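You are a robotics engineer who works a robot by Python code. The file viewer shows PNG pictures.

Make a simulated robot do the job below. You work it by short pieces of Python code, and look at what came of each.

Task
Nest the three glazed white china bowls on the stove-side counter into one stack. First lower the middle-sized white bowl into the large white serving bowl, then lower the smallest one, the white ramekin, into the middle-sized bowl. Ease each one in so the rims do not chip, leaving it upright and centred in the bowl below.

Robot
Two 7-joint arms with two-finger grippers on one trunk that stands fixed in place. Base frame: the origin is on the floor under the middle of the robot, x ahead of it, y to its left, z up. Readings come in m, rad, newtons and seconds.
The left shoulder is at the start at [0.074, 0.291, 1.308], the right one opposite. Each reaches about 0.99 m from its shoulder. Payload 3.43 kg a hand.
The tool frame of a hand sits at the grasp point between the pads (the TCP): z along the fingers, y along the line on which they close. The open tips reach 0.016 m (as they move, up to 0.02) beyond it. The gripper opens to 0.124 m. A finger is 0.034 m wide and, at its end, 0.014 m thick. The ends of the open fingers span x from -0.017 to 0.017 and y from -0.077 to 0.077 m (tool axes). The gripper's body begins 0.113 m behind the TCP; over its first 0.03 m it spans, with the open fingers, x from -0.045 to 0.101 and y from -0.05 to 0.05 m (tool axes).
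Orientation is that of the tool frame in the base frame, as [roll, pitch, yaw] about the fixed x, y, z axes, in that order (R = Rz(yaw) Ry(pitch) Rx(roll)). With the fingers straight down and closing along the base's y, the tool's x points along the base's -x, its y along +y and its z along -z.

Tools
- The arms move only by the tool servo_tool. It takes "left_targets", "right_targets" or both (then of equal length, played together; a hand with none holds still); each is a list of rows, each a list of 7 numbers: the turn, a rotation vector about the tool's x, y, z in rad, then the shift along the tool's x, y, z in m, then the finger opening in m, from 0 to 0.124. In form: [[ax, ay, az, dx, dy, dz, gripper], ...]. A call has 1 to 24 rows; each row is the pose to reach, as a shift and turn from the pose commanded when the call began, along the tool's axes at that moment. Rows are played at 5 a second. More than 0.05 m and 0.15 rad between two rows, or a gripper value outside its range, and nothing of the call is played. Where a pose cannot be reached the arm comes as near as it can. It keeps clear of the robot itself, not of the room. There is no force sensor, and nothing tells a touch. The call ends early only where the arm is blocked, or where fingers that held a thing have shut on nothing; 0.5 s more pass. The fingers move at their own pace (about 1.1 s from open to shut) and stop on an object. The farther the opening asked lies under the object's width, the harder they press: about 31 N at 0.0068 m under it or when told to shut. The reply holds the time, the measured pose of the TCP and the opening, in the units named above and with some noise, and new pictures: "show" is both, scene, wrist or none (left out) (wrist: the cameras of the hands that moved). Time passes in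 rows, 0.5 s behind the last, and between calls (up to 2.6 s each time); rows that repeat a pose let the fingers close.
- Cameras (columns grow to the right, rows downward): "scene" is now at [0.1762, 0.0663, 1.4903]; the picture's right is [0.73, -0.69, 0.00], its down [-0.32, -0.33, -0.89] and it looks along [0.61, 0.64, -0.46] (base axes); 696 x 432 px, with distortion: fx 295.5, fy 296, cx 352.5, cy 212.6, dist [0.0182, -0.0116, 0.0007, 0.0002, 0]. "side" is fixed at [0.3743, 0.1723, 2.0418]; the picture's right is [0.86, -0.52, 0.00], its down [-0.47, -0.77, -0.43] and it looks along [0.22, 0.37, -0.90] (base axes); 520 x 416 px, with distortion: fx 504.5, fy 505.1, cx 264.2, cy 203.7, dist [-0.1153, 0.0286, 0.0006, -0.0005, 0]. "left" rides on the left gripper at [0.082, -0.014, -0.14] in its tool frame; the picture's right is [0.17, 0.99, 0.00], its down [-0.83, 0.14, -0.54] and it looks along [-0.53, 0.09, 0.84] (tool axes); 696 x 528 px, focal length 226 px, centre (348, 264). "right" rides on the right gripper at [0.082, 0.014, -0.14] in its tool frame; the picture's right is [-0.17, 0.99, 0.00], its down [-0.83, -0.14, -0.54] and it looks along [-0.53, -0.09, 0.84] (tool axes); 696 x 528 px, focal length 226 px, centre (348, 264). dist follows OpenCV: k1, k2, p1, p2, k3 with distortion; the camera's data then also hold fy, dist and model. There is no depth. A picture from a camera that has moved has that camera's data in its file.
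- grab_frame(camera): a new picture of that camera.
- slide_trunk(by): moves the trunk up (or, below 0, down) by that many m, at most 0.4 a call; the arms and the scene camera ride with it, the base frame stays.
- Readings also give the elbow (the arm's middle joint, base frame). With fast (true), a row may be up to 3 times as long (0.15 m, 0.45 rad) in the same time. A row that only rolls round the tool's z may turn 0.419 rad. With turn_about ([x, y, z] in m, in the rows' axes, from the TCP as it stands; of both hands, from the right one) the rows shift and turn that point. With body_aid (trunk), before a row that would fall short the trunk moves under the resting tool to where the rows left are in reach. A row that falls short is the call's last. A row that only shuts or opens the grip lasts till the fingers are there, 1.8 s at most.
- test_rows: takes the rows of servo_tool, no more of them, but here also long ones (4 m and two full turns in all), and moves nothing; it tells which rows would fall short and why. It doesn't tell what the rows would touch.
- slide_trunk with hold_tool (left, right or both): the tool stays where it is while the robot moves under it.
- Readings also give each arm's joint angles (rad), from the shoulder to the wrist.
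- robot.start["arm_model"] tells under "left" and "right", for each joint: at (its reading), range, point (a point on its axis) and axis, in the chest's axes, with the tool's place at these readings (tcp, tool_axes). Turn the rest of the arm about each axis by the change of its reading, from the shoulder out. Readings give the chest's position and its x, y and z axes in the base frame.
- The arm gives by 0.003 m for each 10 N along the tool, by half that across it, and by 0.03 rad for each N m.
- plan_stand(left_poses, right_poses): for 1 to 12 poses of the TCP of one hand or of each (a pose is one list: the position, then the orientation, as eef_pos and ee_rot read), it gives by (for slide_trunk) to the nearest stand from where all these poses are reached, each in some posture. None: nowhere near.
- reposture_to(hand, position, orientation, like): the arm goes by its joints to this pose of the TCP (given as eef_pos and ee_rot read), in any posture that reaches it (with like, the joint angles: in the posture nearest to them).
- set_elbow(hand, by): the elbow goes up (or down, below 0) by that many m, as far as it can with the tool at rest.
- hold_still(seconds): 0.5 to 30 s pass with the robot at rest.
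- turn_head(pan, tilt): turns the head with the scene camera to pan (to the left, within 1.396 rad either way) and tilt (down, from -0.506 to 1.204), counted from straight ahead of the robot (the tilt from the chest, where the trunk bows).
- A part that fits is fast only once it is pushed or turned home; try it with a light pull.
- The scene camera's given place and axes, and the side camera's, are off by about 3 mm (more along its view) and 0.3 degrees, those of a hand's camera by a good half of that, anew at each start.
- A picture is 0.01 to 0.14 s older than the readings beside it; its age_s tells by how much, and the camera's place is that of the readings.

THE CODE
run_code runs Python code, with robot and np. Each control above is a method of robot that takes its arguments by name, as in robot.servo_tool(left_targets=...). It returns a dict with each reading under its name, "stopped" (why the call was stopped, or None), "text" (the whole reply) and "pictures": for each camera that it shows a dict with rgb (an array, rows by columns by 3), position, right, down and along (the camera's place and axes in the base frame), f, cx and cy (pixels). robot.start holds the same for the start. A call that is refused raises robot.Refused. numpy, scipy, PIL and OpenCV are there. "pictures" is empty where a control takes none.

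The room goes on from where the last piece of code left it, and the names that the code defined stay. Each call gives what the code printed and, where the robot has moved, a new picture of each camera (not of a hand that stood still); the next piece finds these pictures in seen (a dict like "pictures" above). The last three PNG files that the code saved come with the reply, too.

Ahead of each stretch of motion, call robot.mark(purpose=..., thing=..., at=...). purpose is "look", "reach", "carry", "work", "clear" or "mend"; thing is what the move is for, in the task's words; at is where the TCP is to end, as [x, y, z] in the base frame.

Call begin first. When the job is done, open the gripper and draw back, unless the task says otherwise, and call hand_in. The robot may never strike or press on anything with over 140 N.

Request:
begin()

```text
The code runs in /workdir/runs/start0.
clock: 0.0
left_eef_pos: [0.3587, 0.5581, 1.2853]
left_ee_rot: [3.14, 0.001, -3.141]
left_gripper_width: 0.1239
left_joint angles: [0.604, 2.358, 0.058, 1.929, -1.461, 0.805, 1.941]
left_elbow: [0.0671, 0.5606, 1.5843]
right_eef_pos: [0.4329, 0.028, 1.2592]
right_ee_rot: [3.141, 0.002, -3.14]
right_gripper_width: 0.1239
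right_joint angles: [2.845, -0.017, -1.719, 1.646, -1.328, 0.796, -3.011]
right_elbow: [0.3409, -0.2511, 1.5819]
trunk travel left (down, up): [-0.463, 0.128]
chest position: [0.0561, -0.0001, 1.3171]
chest axes: [[0.8952, -0.0002, -0.4457], [0.0002, 1.0, 0.0], [0.4457, -0.0001, 0.8952]]
head pan, tilt: [0.812, 0.476]
at 0 s; pictures: scene, right, left, side
```

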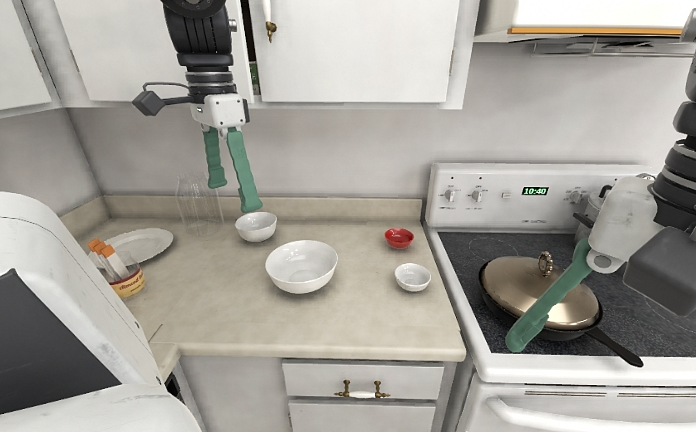

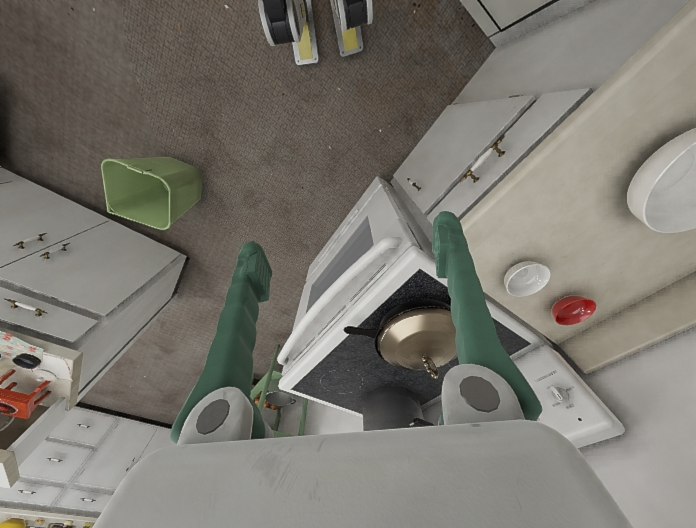

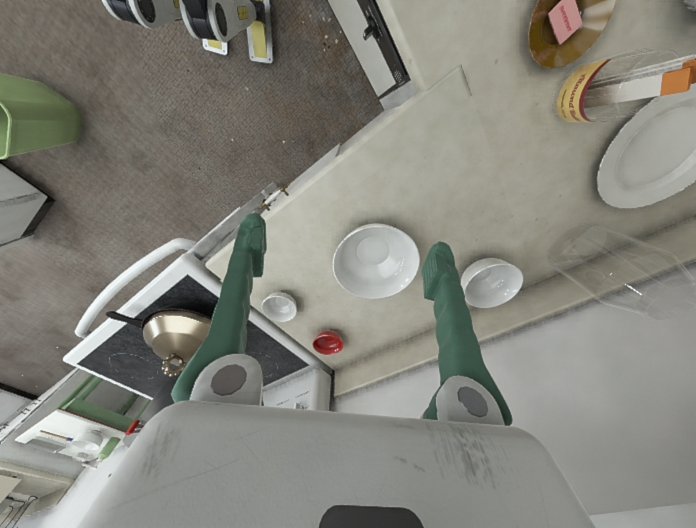

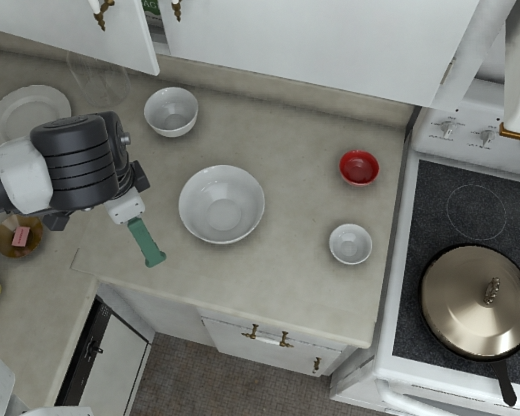

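```python
import cv2, json
from PIL import Image
S=robot.start
print(S.keys())
for k,v in S['pictures'].items():
    print(k,{a:(b if a!='rgb' else b.shape) for a,b in v.items()})
print(S['arm_model'])
def crop(img,box,sc,name):
    x0,y0,x1,y1=box
    c=cv2.resize(img[y0:y1,x0:x1],None,fx=sc,fy=sc,interpolation=cv2.INTER_CUBIC)
    Image.fromarray(c).save(name)
P=S['pictures']
crop(P['scene']['rgb'],(220,190,450,310),5,'a.png')
crop(P['side']['rgb'],(130,70,400,280),4,'b.png')
crop(P['left']['rgb'],(250,200,540,370),4,'c.png')
```

```text
dict_keys(['stopped', 'text', 'clock', 'left_eef_pos', 'left_ee_rot', 'left_gripper_width', 'left_joint angles', 'left_elbow', 'right_eef_pos', 'right_ee_rot', 'right_gripper_width', 'right_joint angles', 'right_elbow', 'trunk travel left (down, up)', 'chest position', 'chest axes', 'head pan, tilt', 'pictures', 'arm_model'])
scene {'position': array([0.1762, 0.0663, 1.4903]), 'right': array([ 0.7256, -0.6881,  0.    ]), 'down': array([-0.3156, -0.3328, -0.8886]), 'along': array([ 0.6115,  0.6448, -0.4586]), 'f': 295.5, 'cx': 352.5, 'cy': 212.6, 'fy': 296.0, 'dist': array([ 0.0182, -0.0116,  0.0007,  0.0002,  0.    ]), 'model': 'radial', 'age_s': 0.025, 'rgb': (432, 696, 3)}
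right {'position': array([0.3491, 0.0412, 1.3993]), 'right': array([ 1.668e-01,  9.860e-01, -1.000e-04]), 'down': array([ 0.8303, -0.1405,  0.5393]), 'along': array([ 0.5318, -0.09  , -0.8421]), 'f': 225.6, 'cx': 348.0, 'cy': 264.0, 'age_s': 0.03, 'rgb': (528, 696, 3)}
left {'position': array([0.2755, 0.5434, 1.4261]), 'right': array([-1.671e-01,  9.860e-01,  4.000e-04]), 'down': array([0.83  , 0.1405, 0.5398]), 'along': array([ 0.5321,  0.0906, -0.8418]), 'f': 225.6, 'cx': 348.0, 'cy': 264.0, 'age_s': 0.039, 'rgb': (528, 696, 3)}
side {'position': array([0.3743, 0.1723, 2.0418]), 'right': array([ 0.8564, -0.5162,  0.    ]), 'down': array([-0.4667, -0.7743, -0.4274]), 'along': array([ 0.2206,  0.366 , -0.9041]), 'f': 504.5, 'cx': 264.2, 'cy': 203.7, 'fy': 505.1, 'dist': array([-0.1153,  0.0286,  0.0006, -0.0005,  0.    ]), 'model': 'radial', 'age_s': 0.032, 'rgb': (416, 520, 3)}
{'left': {'at': [0.60371, 2.35846, 0.05707, 1.92911, -1.45997, 0.80442, 1.94063], 'range': [[-1.15192, 2.96706], [-0.40143, 2.56563], [-2.56563, 2.56563], [0.03491, 2.51327], [-1.46608, 1.46608], [-2.00713, 2.00713], [-3.00197, 3.00197]], 'point': [[0.02, 0.2161, 0.0], [0.02, 0.291, 0.0], [-0.0264, 0.3724, 0.0673], [-0.1092, 0.5612, 0.2438], [0.1322, 0.5035, 0.3663], [0.1758, 0.5574, 0.3258], [0.2003, 0.5574, 0.2765]], 'axis': [[0.0, -1.0, 0.0], [0.8232, 0.0, 0.5677], [0.4023, -0.7055, -0.5834], [0.4468, 0.7075, -0.5475], [0.0966, -0.6465, -0.7567], [-0.8345, 0.3618, -0.4156], [-0.4458, 0.0, 0.8951]], 'slides': [False, False, False, False, False, False, False], 'tcp': [0.285, 0.5574, 0.1065], 'tool_axes': [[-0.8951, 0.0002, -0.4458], [0.0002, 1.0, 0.0001], [0.4458, 0.0, -0.8951]]}, 'right': {'at': [2.84506, -0.0171, -1.71897, 1.64619, -1.32802, 0.79587, -3.00999], 'range': [[-1.15192, 2.96706], [-0.40143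, 2.56563], [-2.56563, 2.56563], [0.03491, 2.51327], [-1.46608, 1.46608], [-2.00713, 2.00713], [-3.00197, 3.00197]], 'point': [[0.02, -0.216, 0.0], [0.02, -0.291, 0.0], [0.0537, -0.289, 0.1104], [0.1368, -0.2527, 0.3661], [0.1778, 0.021, 0.3605], [0.2537, 0.0285, 0.3356], [0.2783, 0.0286, 0.2864]], 'axis': [[0.0, -1.0, 0.0], [0.9564, 0.0, -0.2922], [0.2922, 0.017, 0.9562], [-0.9466, 0.1475, 0.2866], [0.3016, 0.0915, 0.949], [-0.1171, 0.9914, -0.0584], [0.4465, 0.0001, -0.8948]], 'slides': [False, False, False, False, False, False, False], 'tcp': [0.3631, 0.0286, 0.1164], 'tool_axes': [[-0.8948, 0.0004, -0.4465], [0.0003, 1.0, 0.0002], [0.4465, 0.0001, -0.8948]]}}
at 0 s; pictures: a.png, b.png, c.png
```

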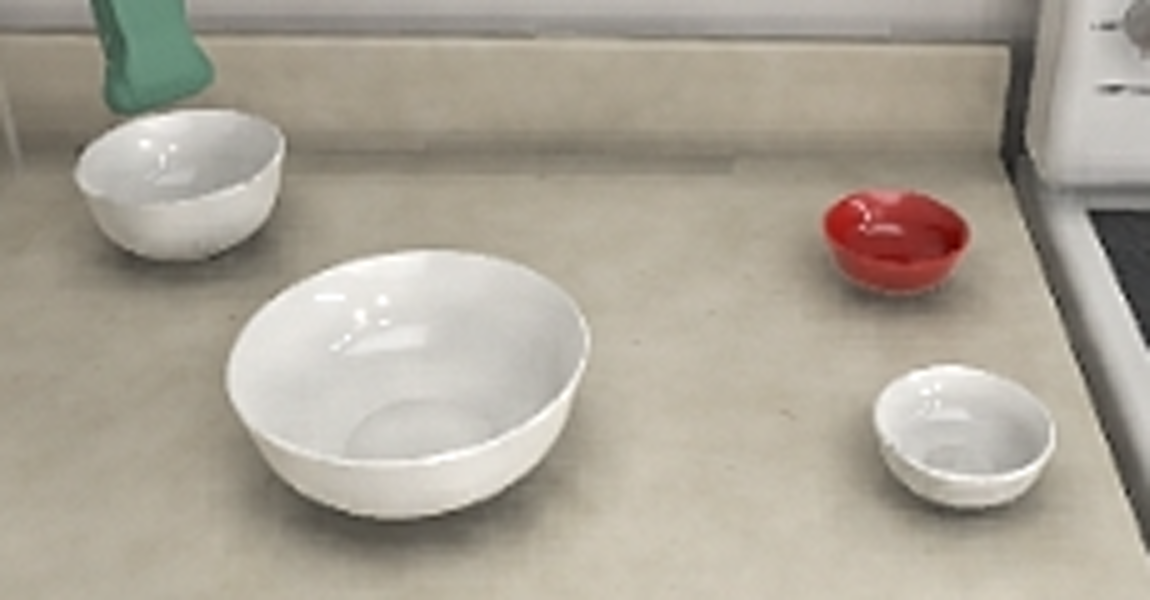

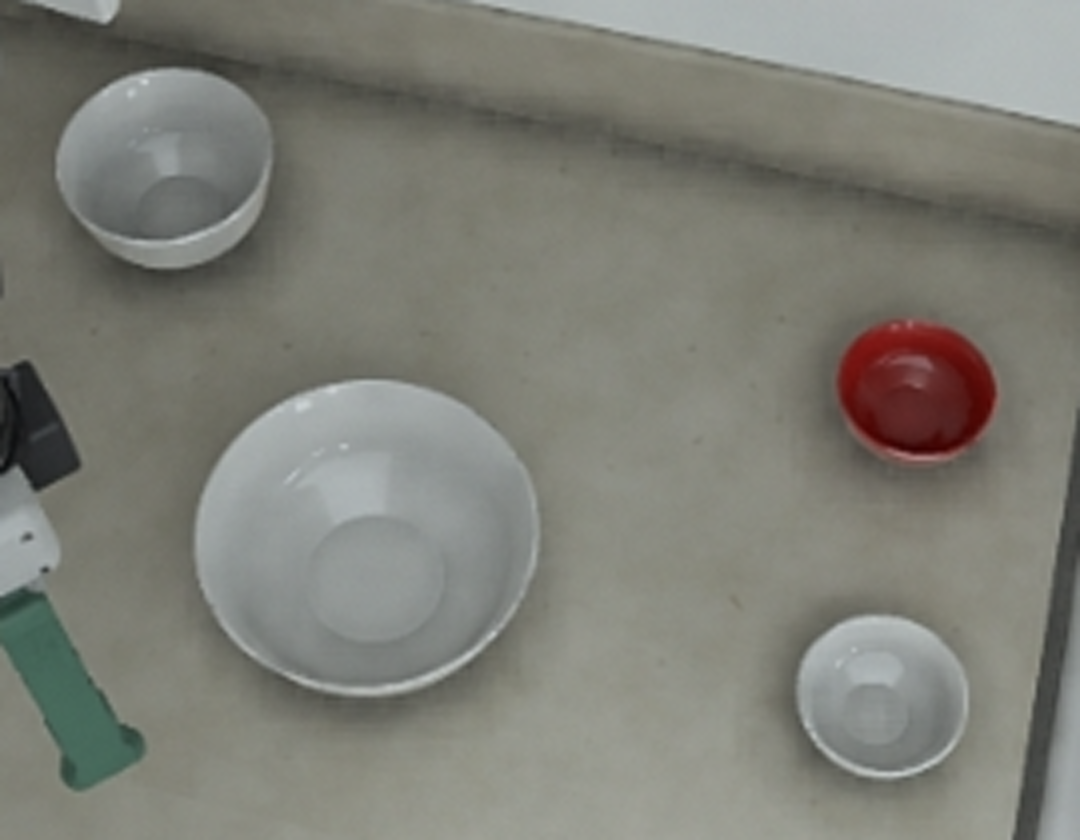

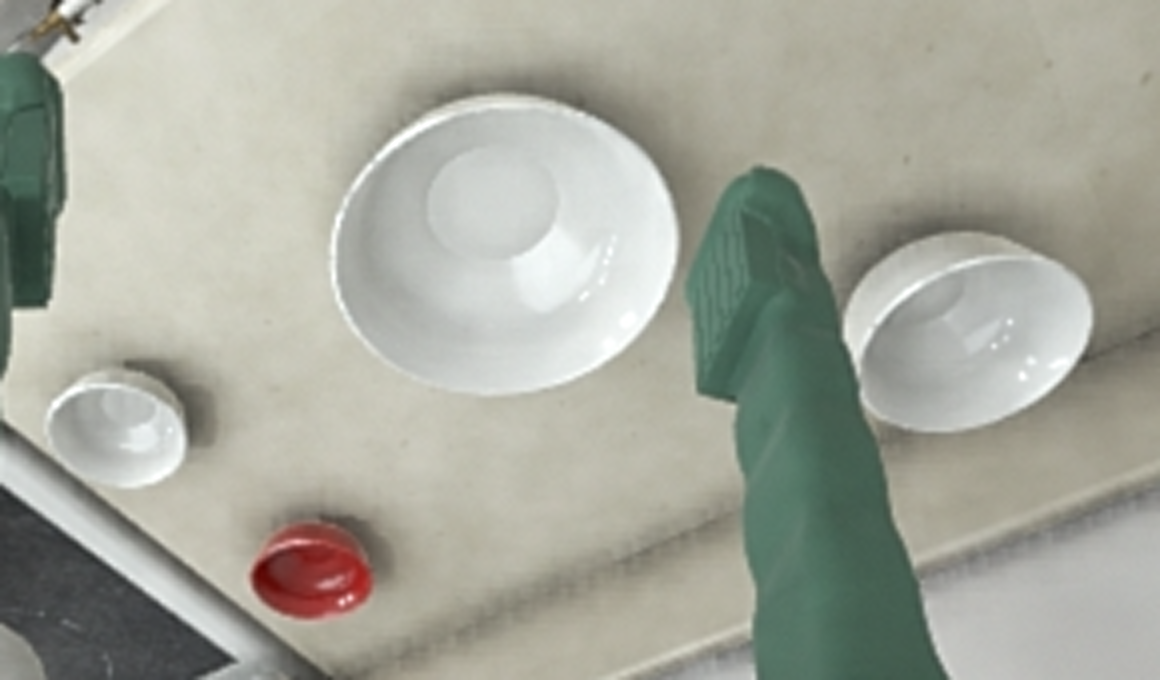

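```python
from scipy.optimize import least_squares
from scipy.spatial.transform import Rotation as Rot
def camR(c): return np.array([c['right'],c['down'],c['along']],float)
def Kd(c):
    K=np.array([[c['f'],0,c['cx']],[0,c.get('fy',c['f']),c['cy']],[0,0,1]],float)
    return K,np.array(c.get('dist',np.zeros(5)),float)
def proj(c,X):
    X=np.atleast_2d(np.array(X,float))
    Xc=(X-c['position'])@camR(c).T
    K,d=Kd(c)
    uv,_=cv2.projectPoints(Xc,np.zeros(3),np.zeros(3),K,d)
    return uv.reshape(-1,2)
def ray(c,uv):
    uv=np.atleast_2d(np.array(uv,float))
    K,d=Kd(c)
    n=cv2.undistortPoints(uv.reshape(-1,1,2),K,d).reshape(-1,2)
    v=np.c_[n,np.ones(len(n))]@camR(c)
    return v/np.linalg.norm(v,axis=1)[:,None]
def onz(c,uv,z):
    r=ray(c,uv); t=(z-c['position'][2])/r[:,2]
    return c['position']+r*t[:,None]
def tri(obs):
    A=np.zeros((3,3));b=np.zeros(3)
    for c,uv in obs:
        r=ray(c,uv)[0];M=np.eye(3)-np.outer(r,r);A+=M;b+=M@c['position']
    X=np.linalg.solve(A,b)
    return X,[np.round(proj(c,X)[0]-uv,1) for c,uv in obs]
def uncrop(pts,box,sc): return (np.array(pts,float)+0.5)/sc-0.5+np.array(box[:2])
B={'scene':((220,190,450,310),5),'side':((130,70,400,280),4),'left':((250,200,540,370),4)}
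pts={'L':{'scene':[(227,380),(250,320),(330,268),(430,250),(520,266),(580,312),(591,345),(560,400),(480,446),(370,464),(280,444)],
'side':[(195,540),(215,465),(285,400),(370,379),(460,402),(520,460),(540,530),(515,610),(450,674),(365,696),(270,672),(212,605)],
'left':[(331,255),(360,178),(430,119),(515,102),(600,121),(660,178),(679,240),(650,320),(580,373),(490,394),(400,371),(345,310)]},
'M':{'scene':[(77,175),(100,138),(160,114),(215,109),(270,123),(286,146),(260,180),(200,202),(140,207),(95,195)],
'side':[(56,165),(75,112),(125,76),(175,68),(235,85),(273,145),(255,198),(205,234),(155,243),(90,222)],
'left':[(858,375),(880,315),(935,270),(1000,255),(1065,270),(1093,315),(1065,375),(1005,417),(940,432),(880,415)]},
'S':{'scene':[(874,412),(895,378),(950,365),(1010,378),(1048,410),(1055,437),(1030,468),(975,479),(915,465),(882,438)],
'side':[(797,692),(815,640),(878,615),(940,638),(969,697),(950,752),(887,779),(822,755)],
'left':[(47,425),(65,394),(110,381),(160,400),(187,440),(172,474),(130,488),(75,470)]}}
def fitrim(obs,x0):
    def res(p):
        out=[]
        for c,uv in obs:
            X=onz(c,uv,p[2]); d=np.linalg.norm(X[:,:2]-p[:2],axis=1)
            Y=X.copy();Y[:,:2]=p[:2]+(X[:,:2]-p[:2])/d[:,None]*p[3]
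            # image distance to the curve
            th=np.arctan2(X[:,1]-p[1],X[:,0]-p[0])
            T=np.c_[-np.sin(th),np.cos(th),0*th]*1e-3
            a=proj(c,Y);t=proj(c,Y+T)-a;t/=np.linalg.norm(t,axis=1)[:,None]
            e=uv-a
            out.append(e[:,0]*t[:,1]-e[:,1]*t[:,0])
        return np.concatenate(out)
    r=least_squares(res,x0,loss='soft_l1',f_scale=0.7)
    return r.x,np.sqrt(np.mean(r.fun**2))
rim={}
for k,v in pts.items():
    obs=[(P[c],uncrop(p,*B[c])) for c,p in v.items()]
    X,_=tri([(c,uv.mean(0)) for c,uv in obs])
    rim[k],e=fitrim(obs,np.r_[X,0.06]);print(k,rim[k].round(4),e)
    for i in range(3):
        o=[obs[j] for j in range(3) if j!=i]
        r,e=fitrim(o,rim[k]);print('   ',r.round(4),round(e,2))
```

```text
L [0.5451 0.6536 0.9907 0.0996] 1.1656919854882994
    [0.549  0.6555 0.9823 0.1009] 0.35
    [0.5383 0.6514 0.9986 0.0974] 0.47
    [0.5453 0.651  0.995  0.0999] 1.37
M [0.5638 0.9592 0.9831 0.0697] 1.0318492373035033
    [0.5689 0.9667 0.9729 0.0707] 0.45
    [0.553  0.9461 0.996  0.068 ] 0.44
    [0.5647 0.9557 0.9878 0.0695] 1.11
S [0.7546 0.4261 0.9565 0.0502] 0.9947008185394487
    [0.7591 0.4244 0.9507 0.0505] 0.34
    [0.7489 0.4277 0.9611 0.0494] 0.23
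    [0.7543 0.425  0.958  0.0507] 1.17
at 0 s; pictures: none, as the robot has not moved
```

```python
def avg(cam,n=6):
    fs=[robot.grab_frame(camera=cam)['pictures'][cam] for i in range(n)]
    c=dict(fs[-1]); c['rgb']=np.mean([f['rgb'].astype(float) for f in fs],0).round().astype(np.uint8)
    for k in ['position','right','down','along']:
        c[k]=np.mean([f[k] for f in fs],0)
    return c
A0={k:avg(k) for k in ['scene','side','left','right']}
for k in A0: print(k,A0[k]['position'],A0[k]['along'])
crop(A0['scene']['rgb'],(0,0,696,432),2.2,'a.png')
crop(A0['side']['rgb'],(0,0,520,416),2.6,'b.png')
crop(A0['right']['rgb'],(380,60,696,420),3.5,'c.png')
```

```text
scene [0.1762 0.0663 1.4903] [ 0.6115  0.6448 -0.4586]
side [0.3743 0.1723 2.0418] [ 0.2206  0.366  -0.9041]
left [0.2755 0.5434 1.4261] [ 0.5321  0.0906 -0.8418]
right [0.3491 0.0412 1.3993] [ 0.5318 -0.09   -0.8421]
at 0 s; pictures: a.png, b.png, c.png
```

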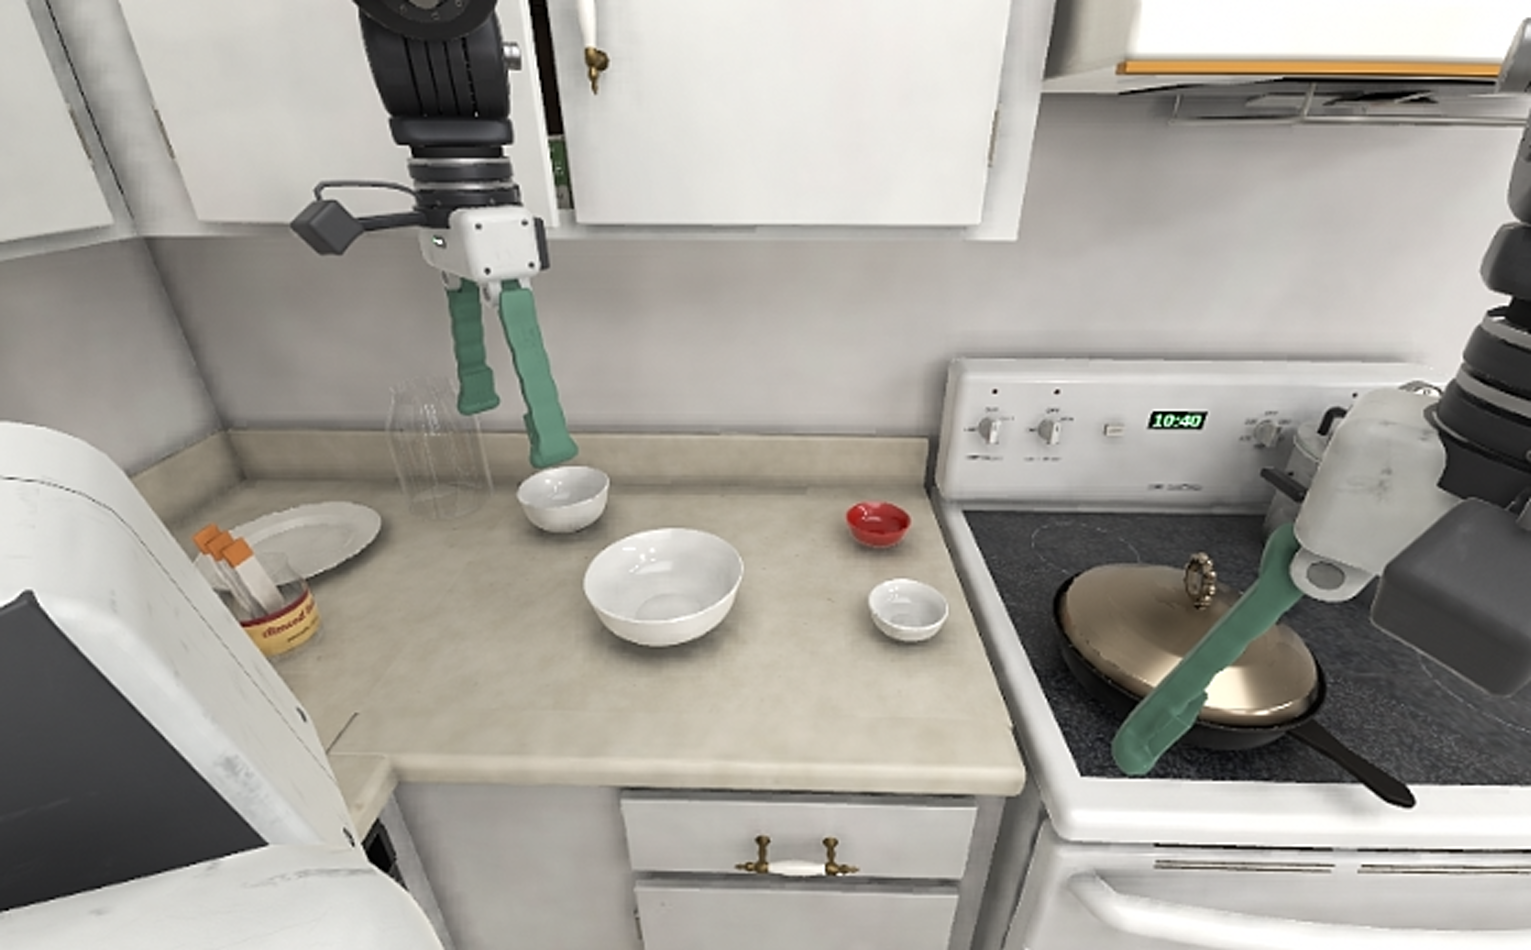

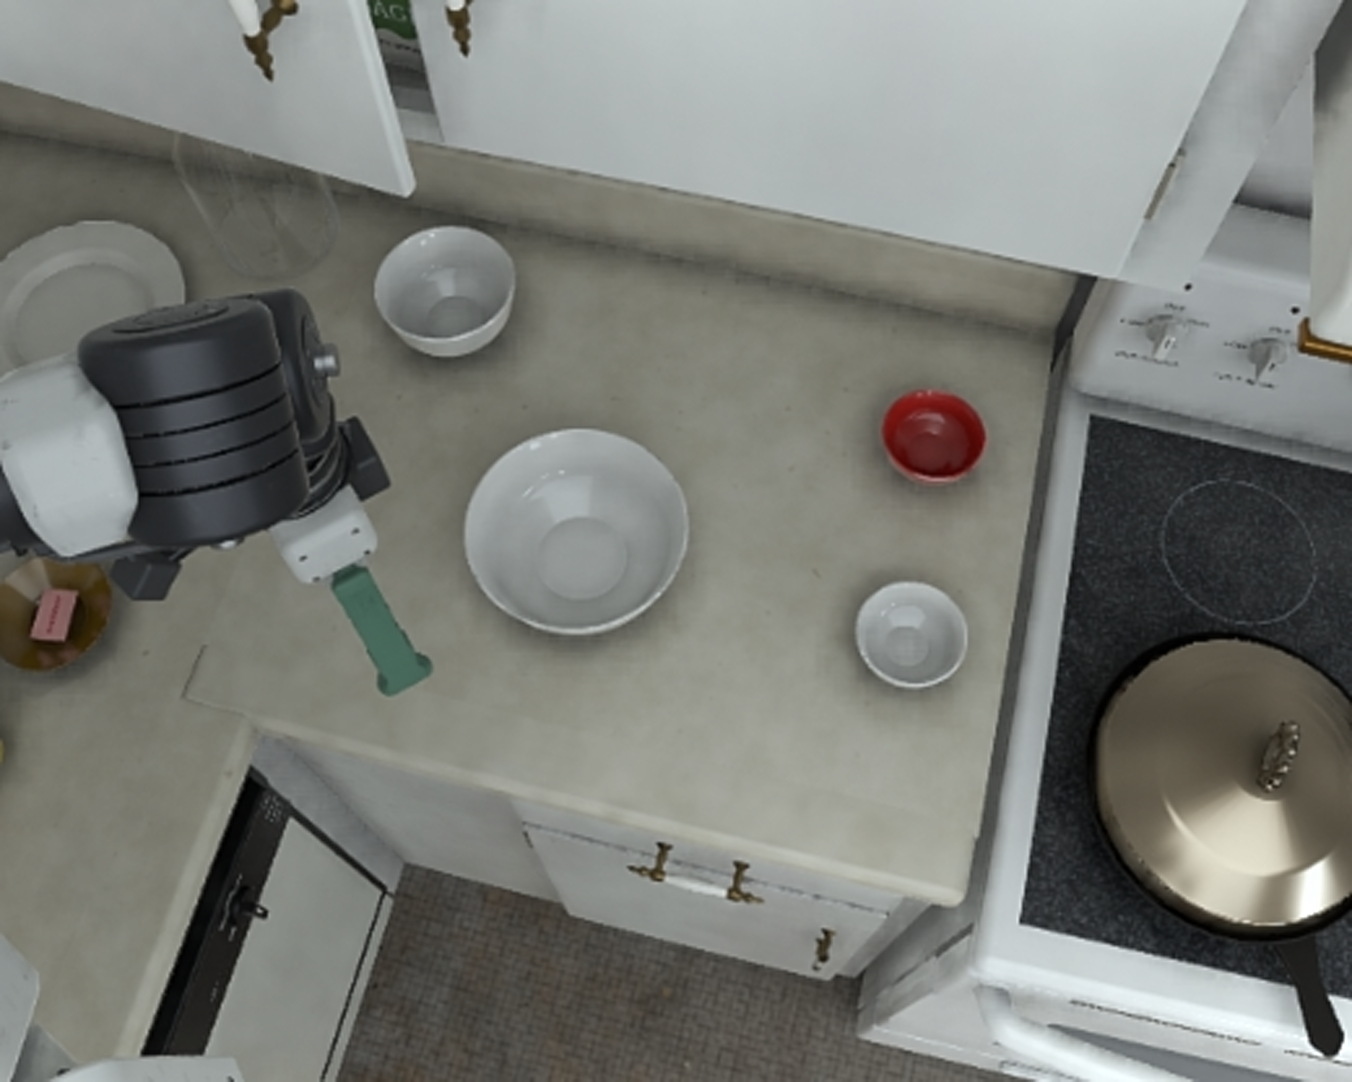

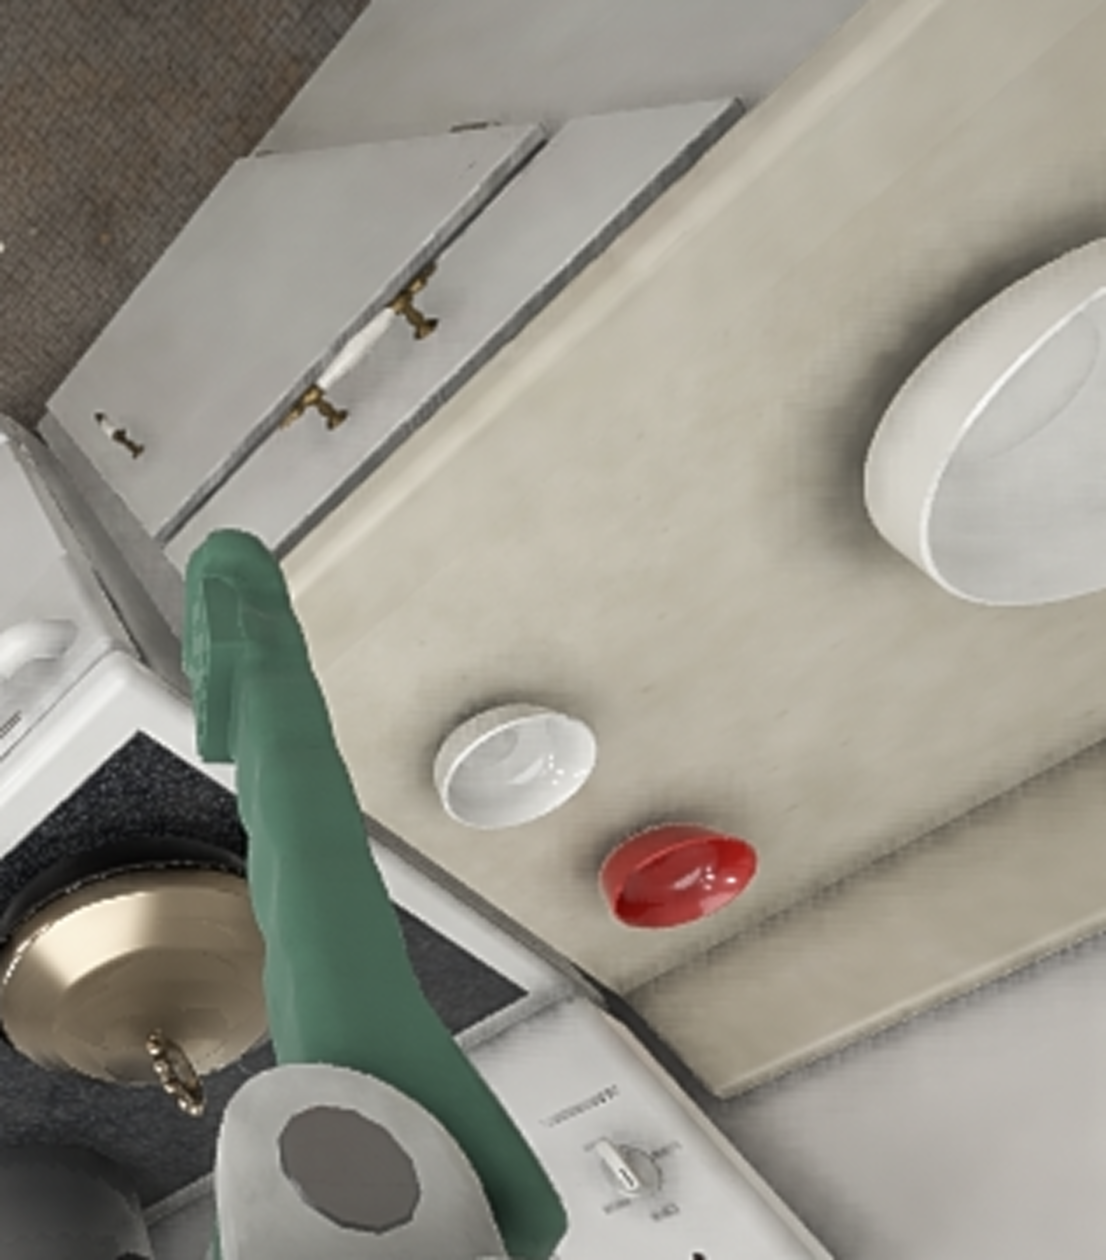

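```python
def u(p,s): return (np.array(p,float)+0.5)/s-0.5
sc,sd,lf,rt=A0['scene'],A0['side'],A0['left'],A0['right']
for n,a,b in [('Rdoor BR',(980,224),(1117,277)),('Rdoor BL',(577,222),(443,143)),('Ldoor BR',(553,226),(408,195)),('handle',(596,93),(465,54)),('cab corner',(1017,240),(1187,291)),('scratch',(357,713),(205,647)),('stove glass BL',(962,511),(1090,413)),('stove glass FL',(1082,775),(1020,924)),('hood',(1118,72),(1300,349)),('jar base',(447,500),(280,235))]:
    X,e=tri([(sc,u(a,2.2)),(sd,u(b,2.6))]);print(n,X.round(3),e)
print(tri([(sc,uncrop((788,413),*B['scene'])),(sd,uncrop((735,601),*B['side']))]))
print(tri([(lf,np.array((461,66))),(sd,u((186,695),2.6))]))
B['right']=((380,60,696,420),3.5)
print(tri([(rt,uncrop((140,731),*B['right'])),(sd,u((1020,924),2.6)),(sc,u((1082,775),2.2))]))
print(tri([(rt,uncrop((528,993),*B['right'])),(sd,u((1090,413),2.6)),(sc,u((962,511),2.2))]))
crop(lf['rgb'],(0,0,696,528),2.2,'a.png')
crop(sc['rgb'],(225,200,345,300),10,'b.png')
crop(sc['rgb'],(380,245,450,305),14,'c.png')
```

```text
Rdoor BR [0.838 0.445 1.403] [array([1.7, 0. ]), array([-2.3, -1. ])]
Rdoor BL [0.534 0.747 1.404] [array([1.8, 0.3]), array([-2.5, -0.2])]
Ldoor BR [0.495 0.72  1.405] [array([2.7, 0.5]), array([-3.5, -0.2])]
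handle [0.542 0.693 1.521] [array([1.9, 0.5]), array([-2.7, -0.3])]
cab corner [0.882 0.423 1.385] [array([2., 0.]), array([-2.7, -1.2])]
scratch [0.201 0.755 0.922] [array([ 2.3, -0.4]), array([-2. ,  0.3])]
stove glass BL [1.057 0.533 0.921] [array([1.1, 0.1]), array([-1.4, -0.6])]
stove glass FL [0.696 0.172 0.926] [array([1.6, 0.5]), array([-1.2, -0.9])]
hood [0.794 0.315 1.532] [array([ 3.4, -0.3]), array([-3.9, -2. ])]
jar base [0.443 1.155 0.927] [array([ 3.1, -0. ]), array([-3.8,  0.1])]
(array([0.7267665 , 0.53206692, 0.9160485 ]), [array([1.3, 0.2]), array([-1.5, -0.5])])
(array([0.17161798, 0.71747654, 0.92748571]), [array([-1. ,  1.7]), array([-1. ,  0.2])])
(array([0.69767969, 0.17081014, 0.92076392]), [array([1.1, 0.6]), array([-0.9, -0.6]), array([1.8, 1.9])])
(array([1.06199717, 0.53386062, 0.9155194 ]), [array([1.3, 0.2]), array([-0.8, -0.6]), array([1.4, 0.9])])
at 0 s; pictures: a.png, b.png, c.png
```

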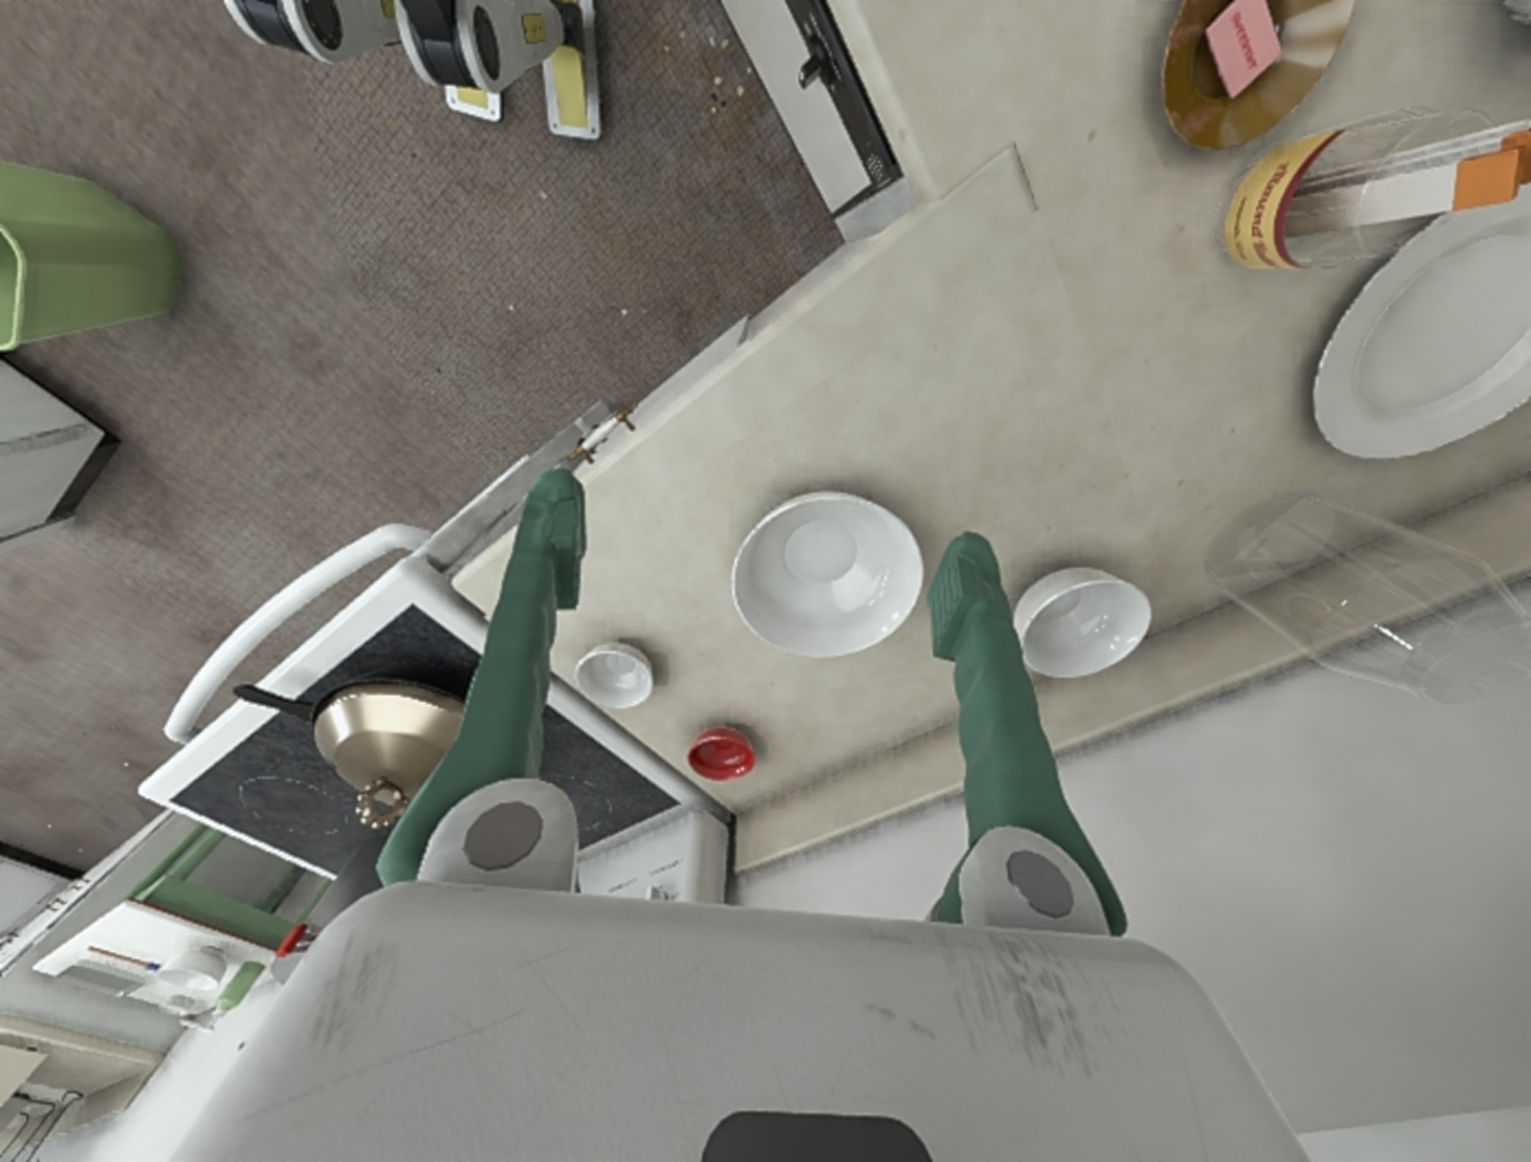

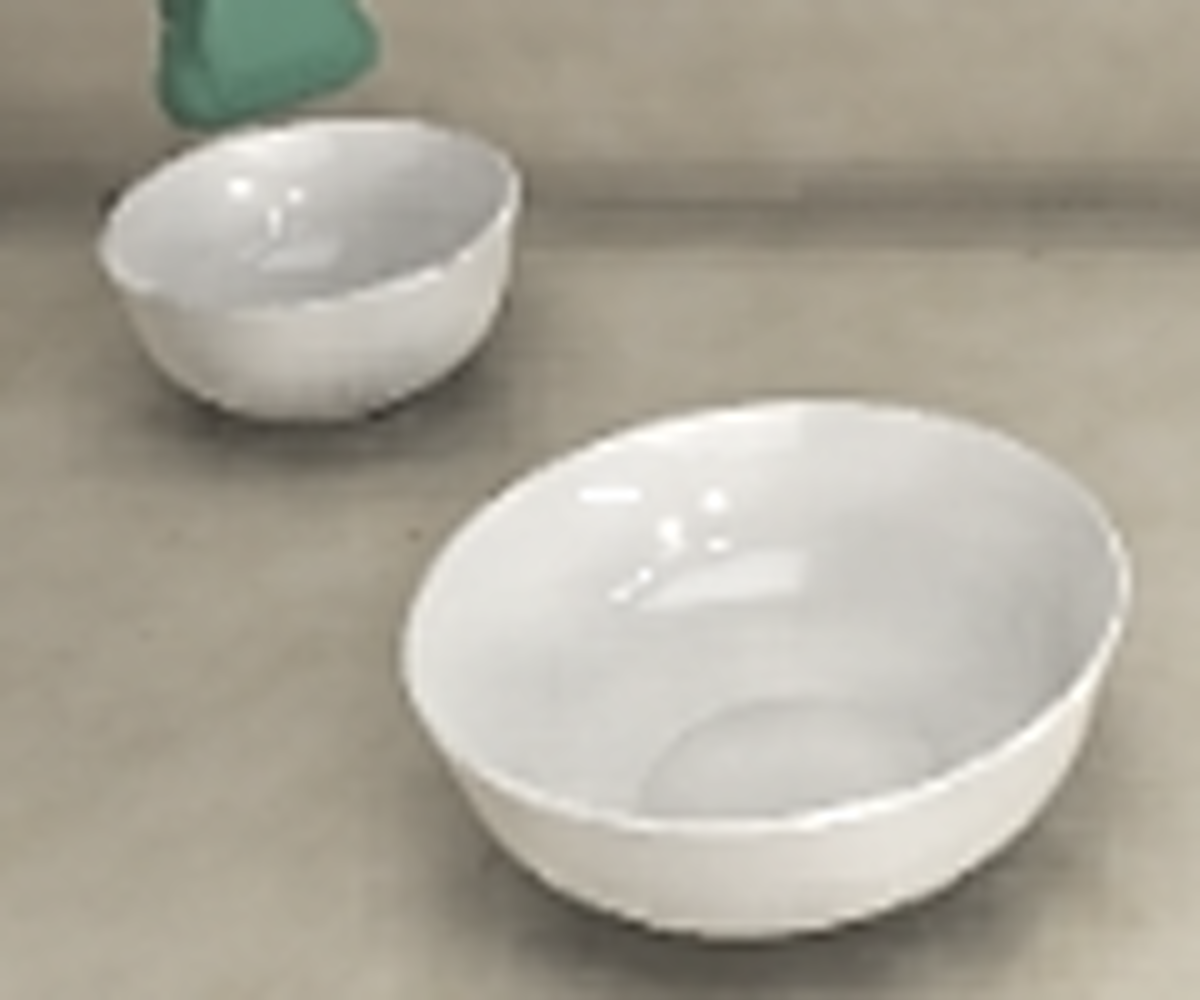

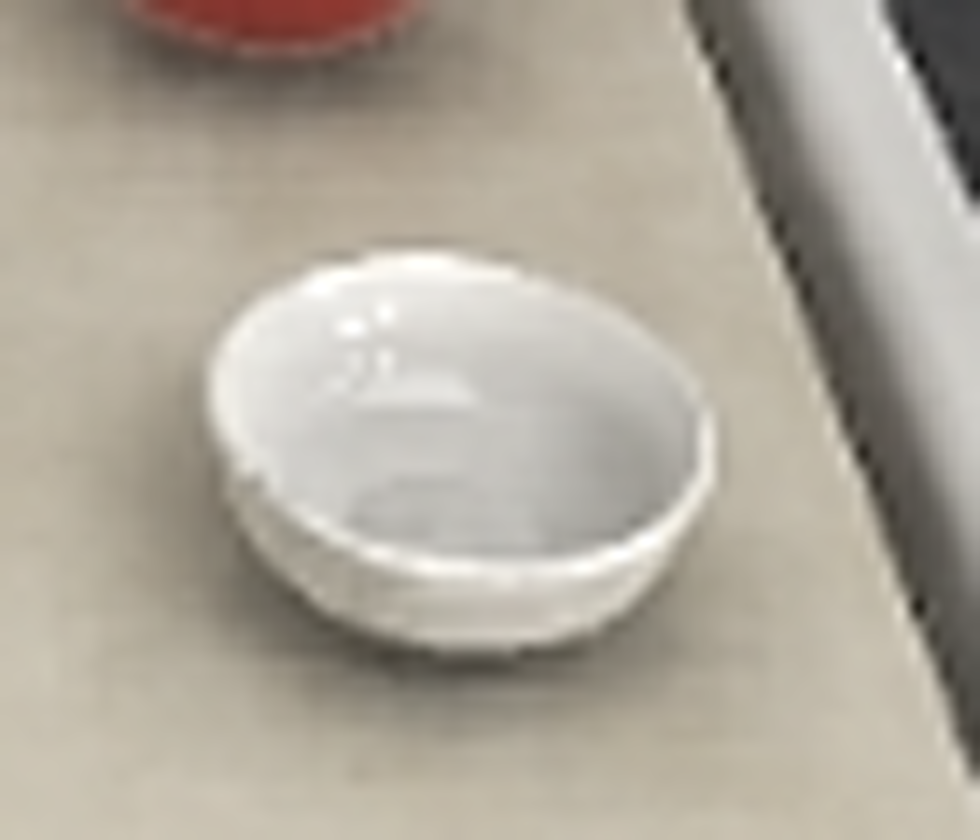

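```python
def corr(c,d):
    c2=dict(c);R=camR(c)
    R2=Rot.from_rotvec(d[:3]).as_matrix()@R
    c2['right'],c2['down'],c2['along']=R2
    c2['position']=c['position']+d[3:]@R
    return c2
CN=['scene','side','left','right']
SIG={'scene':np.r_[[0.0045]*3,.003,.003,.005],'side':np.r_[[0.0045]*3,.003,.003,.005],'left':np.r_[[0.0026]*3,.0017,.0017,.003],'right':np.r_[[0.0026]*3,.0017,.0017,.003]}
def F(scene=None,side=None,left=None,right=None):
    o=[]
    if scene:o.append(('scene',A0['scene'],u(scene,2.2)))
    if side:o.append(('side',A0['side'],u(side,2.6)))
    if left:o.append(('left',A0['left'],u(left,2.2)))
    if right:o.append(('right',A0['right'],uncrop(right,*B['right'])))
    return o
feats={'RdBR':F((980,224),(1117,277)),'RdBL':F((577,222),(443,143)),'LdBR':F((555,226),(410,195)),'handle':F((596,93),(465,54)),'cab':F((1017,240),(1187,291)),
'gFL':F((1082,775),(1020,924),(413,604),(140,731)),'gBL':F((962,511),(1090,413),(680,802),(528,993)),
'scr1':F(None,(186,695),(1015,144)),'scr2':F((357,713),(205,647),(1037,210)),
'p1':F((764,841),(663,848),(630,424),(425,328)),'p2':F((830,843),(741,866),(589,459),(335,420)),
'spot':F(None,(145,652),(1092,135)),
'mark':[('scene',sc,uncrop((788,413),*B['scene'])),('side',sd,uncrop((735,601),*B['side']))]}
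pts['L']['right']=[(1100,290),(1030,350),(970,432),(935,510),(925,555),(950,592),(1010,604),(1090,592)]
pts['S']['right']=[(443,795),(460,753),(505,723),(555,712),(590,730),(596,757),(572,797),(530,821),(485,828),(455,818)]
circ={k:[(c,A0[c],uncrop(p,*B[c])) for c,p in v.items()] for k,v in pts.items()}
def rimres(c,uv,p):
    X=onz(c,uv,p[2]); d=np.linalg.norm(X[:,:2]-p[:2],axis=1)
    Y=X.copy();Y[:,:2]=p[:2]+(X[:,:2]-p[:2])/d[:,None]*p[3]
    th=np.arctan2(X[:,1]-p[1],X[:,0]-p[0])
    T=np.c_[-np.sin(th),np.cos(th),0*th]*1e-3
    a=proj(c,Y);t=proj(c,Y+T)-a;t/=np.linalg.norm(t,axis=1)[:,None]
    e=uv-a
    return e[:,0]*t[:,1]-e[:,1]*t[:,0]
def bundle(feats,circ,rim0):
    fk=list(feats);ck=list(circ)
    x0=np.r_[np.zeros(24),np.concatenate([tri([(c,uv) for _,c,uv in feats[k]])[0] for k in fk]),np.concatenate([rim0[k] for k in ck])]
    def un(x):
        D={n:x[6*i:6*i+6] for i,n in enumerate(CN)}
        Pp={k:x[24+3*i:27+3*i] for i,k in enumerate(fk)};o=24+3*len(fk)
        return D,Pp,{k:x[o+4*i:o+4*i+4] for i,k in enumerate(ck)}
    def res(x):
        D,Pp,C=un(x);out=[D[n]/SIG[n] for n in CN]
        for k in fk:
            for n,c,uv in feats[k]: out.append((proj(corr(c,D[n]),Pp[k])[0]-uv)/0.6)
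        for k in ck:
            for n,c,uv in circ[k]: out.append(rimres(corr(c,D[n]),uv,C[k])/0.5/max(1,np.sqrt(len(uv)/12)))
        return np.concatenate(out)
    r=least_squares(res,x0,loss='soft_l1',f_scale=2,x_scale=0.003)
    sdv=np.sqrt(np.diag(np.linalg.inv(r.jac.T@r.jac)))
    print('rms',np.sqrt(np.mean(r.fun**2)))
    return un(r.x),un(sdv)
(D,Pp,C),(Ds,Ps,Cs)=bundle(feats,circ,rim)
np.set_printoptions(suppress=True,precision=4,linewidth=160)
for n in D:print(n,D[n],(D[n]/SIG[n]).round(1))
for k in Pp:print(k,Pp[k],Ps[k])
for k in C:print(k,C[k],Cs[k])
```

```text
rms 0.9413298578196331
scene [ 0.0023 -0.0045 -0.0016  0.0016  0.0019 -0.0009] [ 0.5 -1.  -0.3  0.5  0.6 -0.2]
side [ 0.0039  0.0017  0.0011 -0.0019 -0.003  -0.0024] [ 0.9  0.4  0.2 -0.6 -1.  -0.5]
left [-0.0005 -0.0007 -0.0024 -0.0009 -0.0005 -0.0012] [-0.2 -0.3 -0.9 -0.5 -0.3 -0.4]
right [ 0.0016 -0.0017  0.0004  0.0008  0.0002  0.0012] [ 0.6 -0.7  0.2  0.5  0.1  0.4]
RdBR [0.8398 0.4449 1.4002] [0.0036 0.0022 0.0025]
RdBL [0.535  0.7485 1.401 ] [0.0023 0.0034 0.0025]
LdBR [0.4976 0.7205 1.4025] [0.0022 0.0033 0.0025]
handle [0.5436 0.6945 1.5191] [0.0023 0.0031 0.0022]
cab [0.8851 0.4223 1.3817] [0.0038 0.0022 0.0026]
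gFL [0.6963 0.1692 0.9217] [0.0032 0.0018 0.0042]
gBL [1.0558 0.5285 0.9197] [0.0056 0.003  0.0047]
scr1 [0.1662 0.7202 0.9218] [0.0038 0.0066 0.016 ]
scr2 [0.2002 0.7578 0.916 ] [0.002  0.0034 0.0047]
p1 [0.4817 0.4025 0.7848] [0.0023 0.0022 0.0049]
p2 [0.5357 0.3498 0.7828] [0.0026 0.0022 0.0052]
spot [0.1518 0.7748 0.9261] [0.0061 0.0122 0.0248]
mark [0.7262 0.5301 0.9127] [0.0038 0.0031 0.0055]
L [0.5428 0.6524 0.9916 0.0994] [0.0022 0.0025 0.0032 0.0006]
M [0.5626 0.959  0.9827 0.0698] [0.0027 0.0044 0.0039 0.0005]
S [0.7544 0.4241 0.9536 0.0502] [0.0031 0.0019 0.0035 0.0004]
at 0 s; pictures: none, as the robot has not moved
```

```python
CC={n:corr(A0[n],D[n]) for n in CN}
b10=((225,200),10);b14=((380,245),14)
sil={'L':[('scene',uncrop([(470,790),(510,855),(580,898),(660,925),(750,938),(850,920),(950,878),(1020,820),(1070,750),(1100,670)],*b10)),('right',uncrop([(1100,238),(1030,270),(950,335),(890,415),(865,485),(878,535),(910,565)],*B['right']))],
'M':[('scene',uncrop([(125,305),(150,355),(200,398),(260,418),(320,421),(390,402),(450,365),(495,310),(512,250)],*b10)),('left',uncrop([(845,335),(860,288),(905,250),(960,232),(1020,243)],*B['left'])),('side',uncrop([(110,252),(165,269),(225,252),(262,208)],*B['side']))],
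'S':[('scene',uncrop([(235,510),(280,570),(350,620),(420,645),(490,652),(580,632),(650,575),(695,505)],*b14)),('right',uncrop([(434,775),(450,735),(485,711),(525,703)],*B['right'])),('left',uncrop([(110,369),(150,378),(178,402)],*B['left']))]}
import matplotlib
```

```text
Traceback (most recent call last):
  File "code6", line 7, in <module>
    import matplotlib
ModuleNotFoundError: No module named 'matplotlib'
at 0 s; pictures: none, as the robot has not moved
```

```python
im=np.full((1000,1300,3),255,np.uint8)
def px(r,z): return (int(50+r*11000),int(950-(z-0.914)*11000))
for g in np.arange(0,0.111,0.01):
    cv2.line(im,px(g,0.914),px(g,1.0),(220,220,220),1);cv2.line(im,px(0,0.914+g),px(0.11,0.914+g),(220,220,220),1)
for k,col in zip('LMS',[(255,0,0),(0,150,0),(0,0,255)]):
    for n,uv in sil[k]:
        for q in uv:
            zs=np.linspace(0.914,C[k][2],60)
            X=np.array([onz(CC[n],q,z)[0] for z in zs]);r=np.linalg.norm(X[:,:2]-C[k][:2],axis=1)
            pp=np.array([px(a,b) for a,b in zip(r,zs) if a<C[k][3]+0.003])
            if len(pp):cv2.polylines(im,[pp],False,col,1,cv2.LINE_AA)
    cv2.circle(im,px(C[k][3],C[k][2]),6,col,-1)
Image.fromarray(im).save('a.png')
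fl={'L':[('side',uncrop([(312,580),(330,535),(378,516),(425,535),(443,578),(425,622),(378,642),(330,622)],*B['side'])),('left',uncrop([(428,205),(447,162),(495,146),(540,165),(557,203),(535,245),(490,260),(445,243)],*B['left'])),('scene',uncrop([(640,790),(690,730),(790,697),(880,712),(930,750)],*b10))],
'M':[('side',uncrop([(137,215),(150,187),(182,176),(212,187),(226,212)],*B['side']))],
'S':[('side',uncrop([(845,714),(855,692),(876,684),(898,692),(907,714),(898,736),(876,744),(855,736)],*B['side'])),('scene',uncrop([(350,520),(380,490),(430,480),(490,495)],*b14))]}
for k in fl:
    r=least_squares(lambda p:np.concatenate([rimres(CC[n],uv,np.r_[C[k][:2],p]) for n,uv in fl[k]]),[0.92,0.03]);print(k,r.x,np.std(r.fun))
```

```text
L [0.9231 0.0412] 0.49491610826922905
M [0.9149 0.0299] 0.3242848418025146
S [0.9205 0.0187] 0.3660009528485359
at 0 s; pictures: a.png
```

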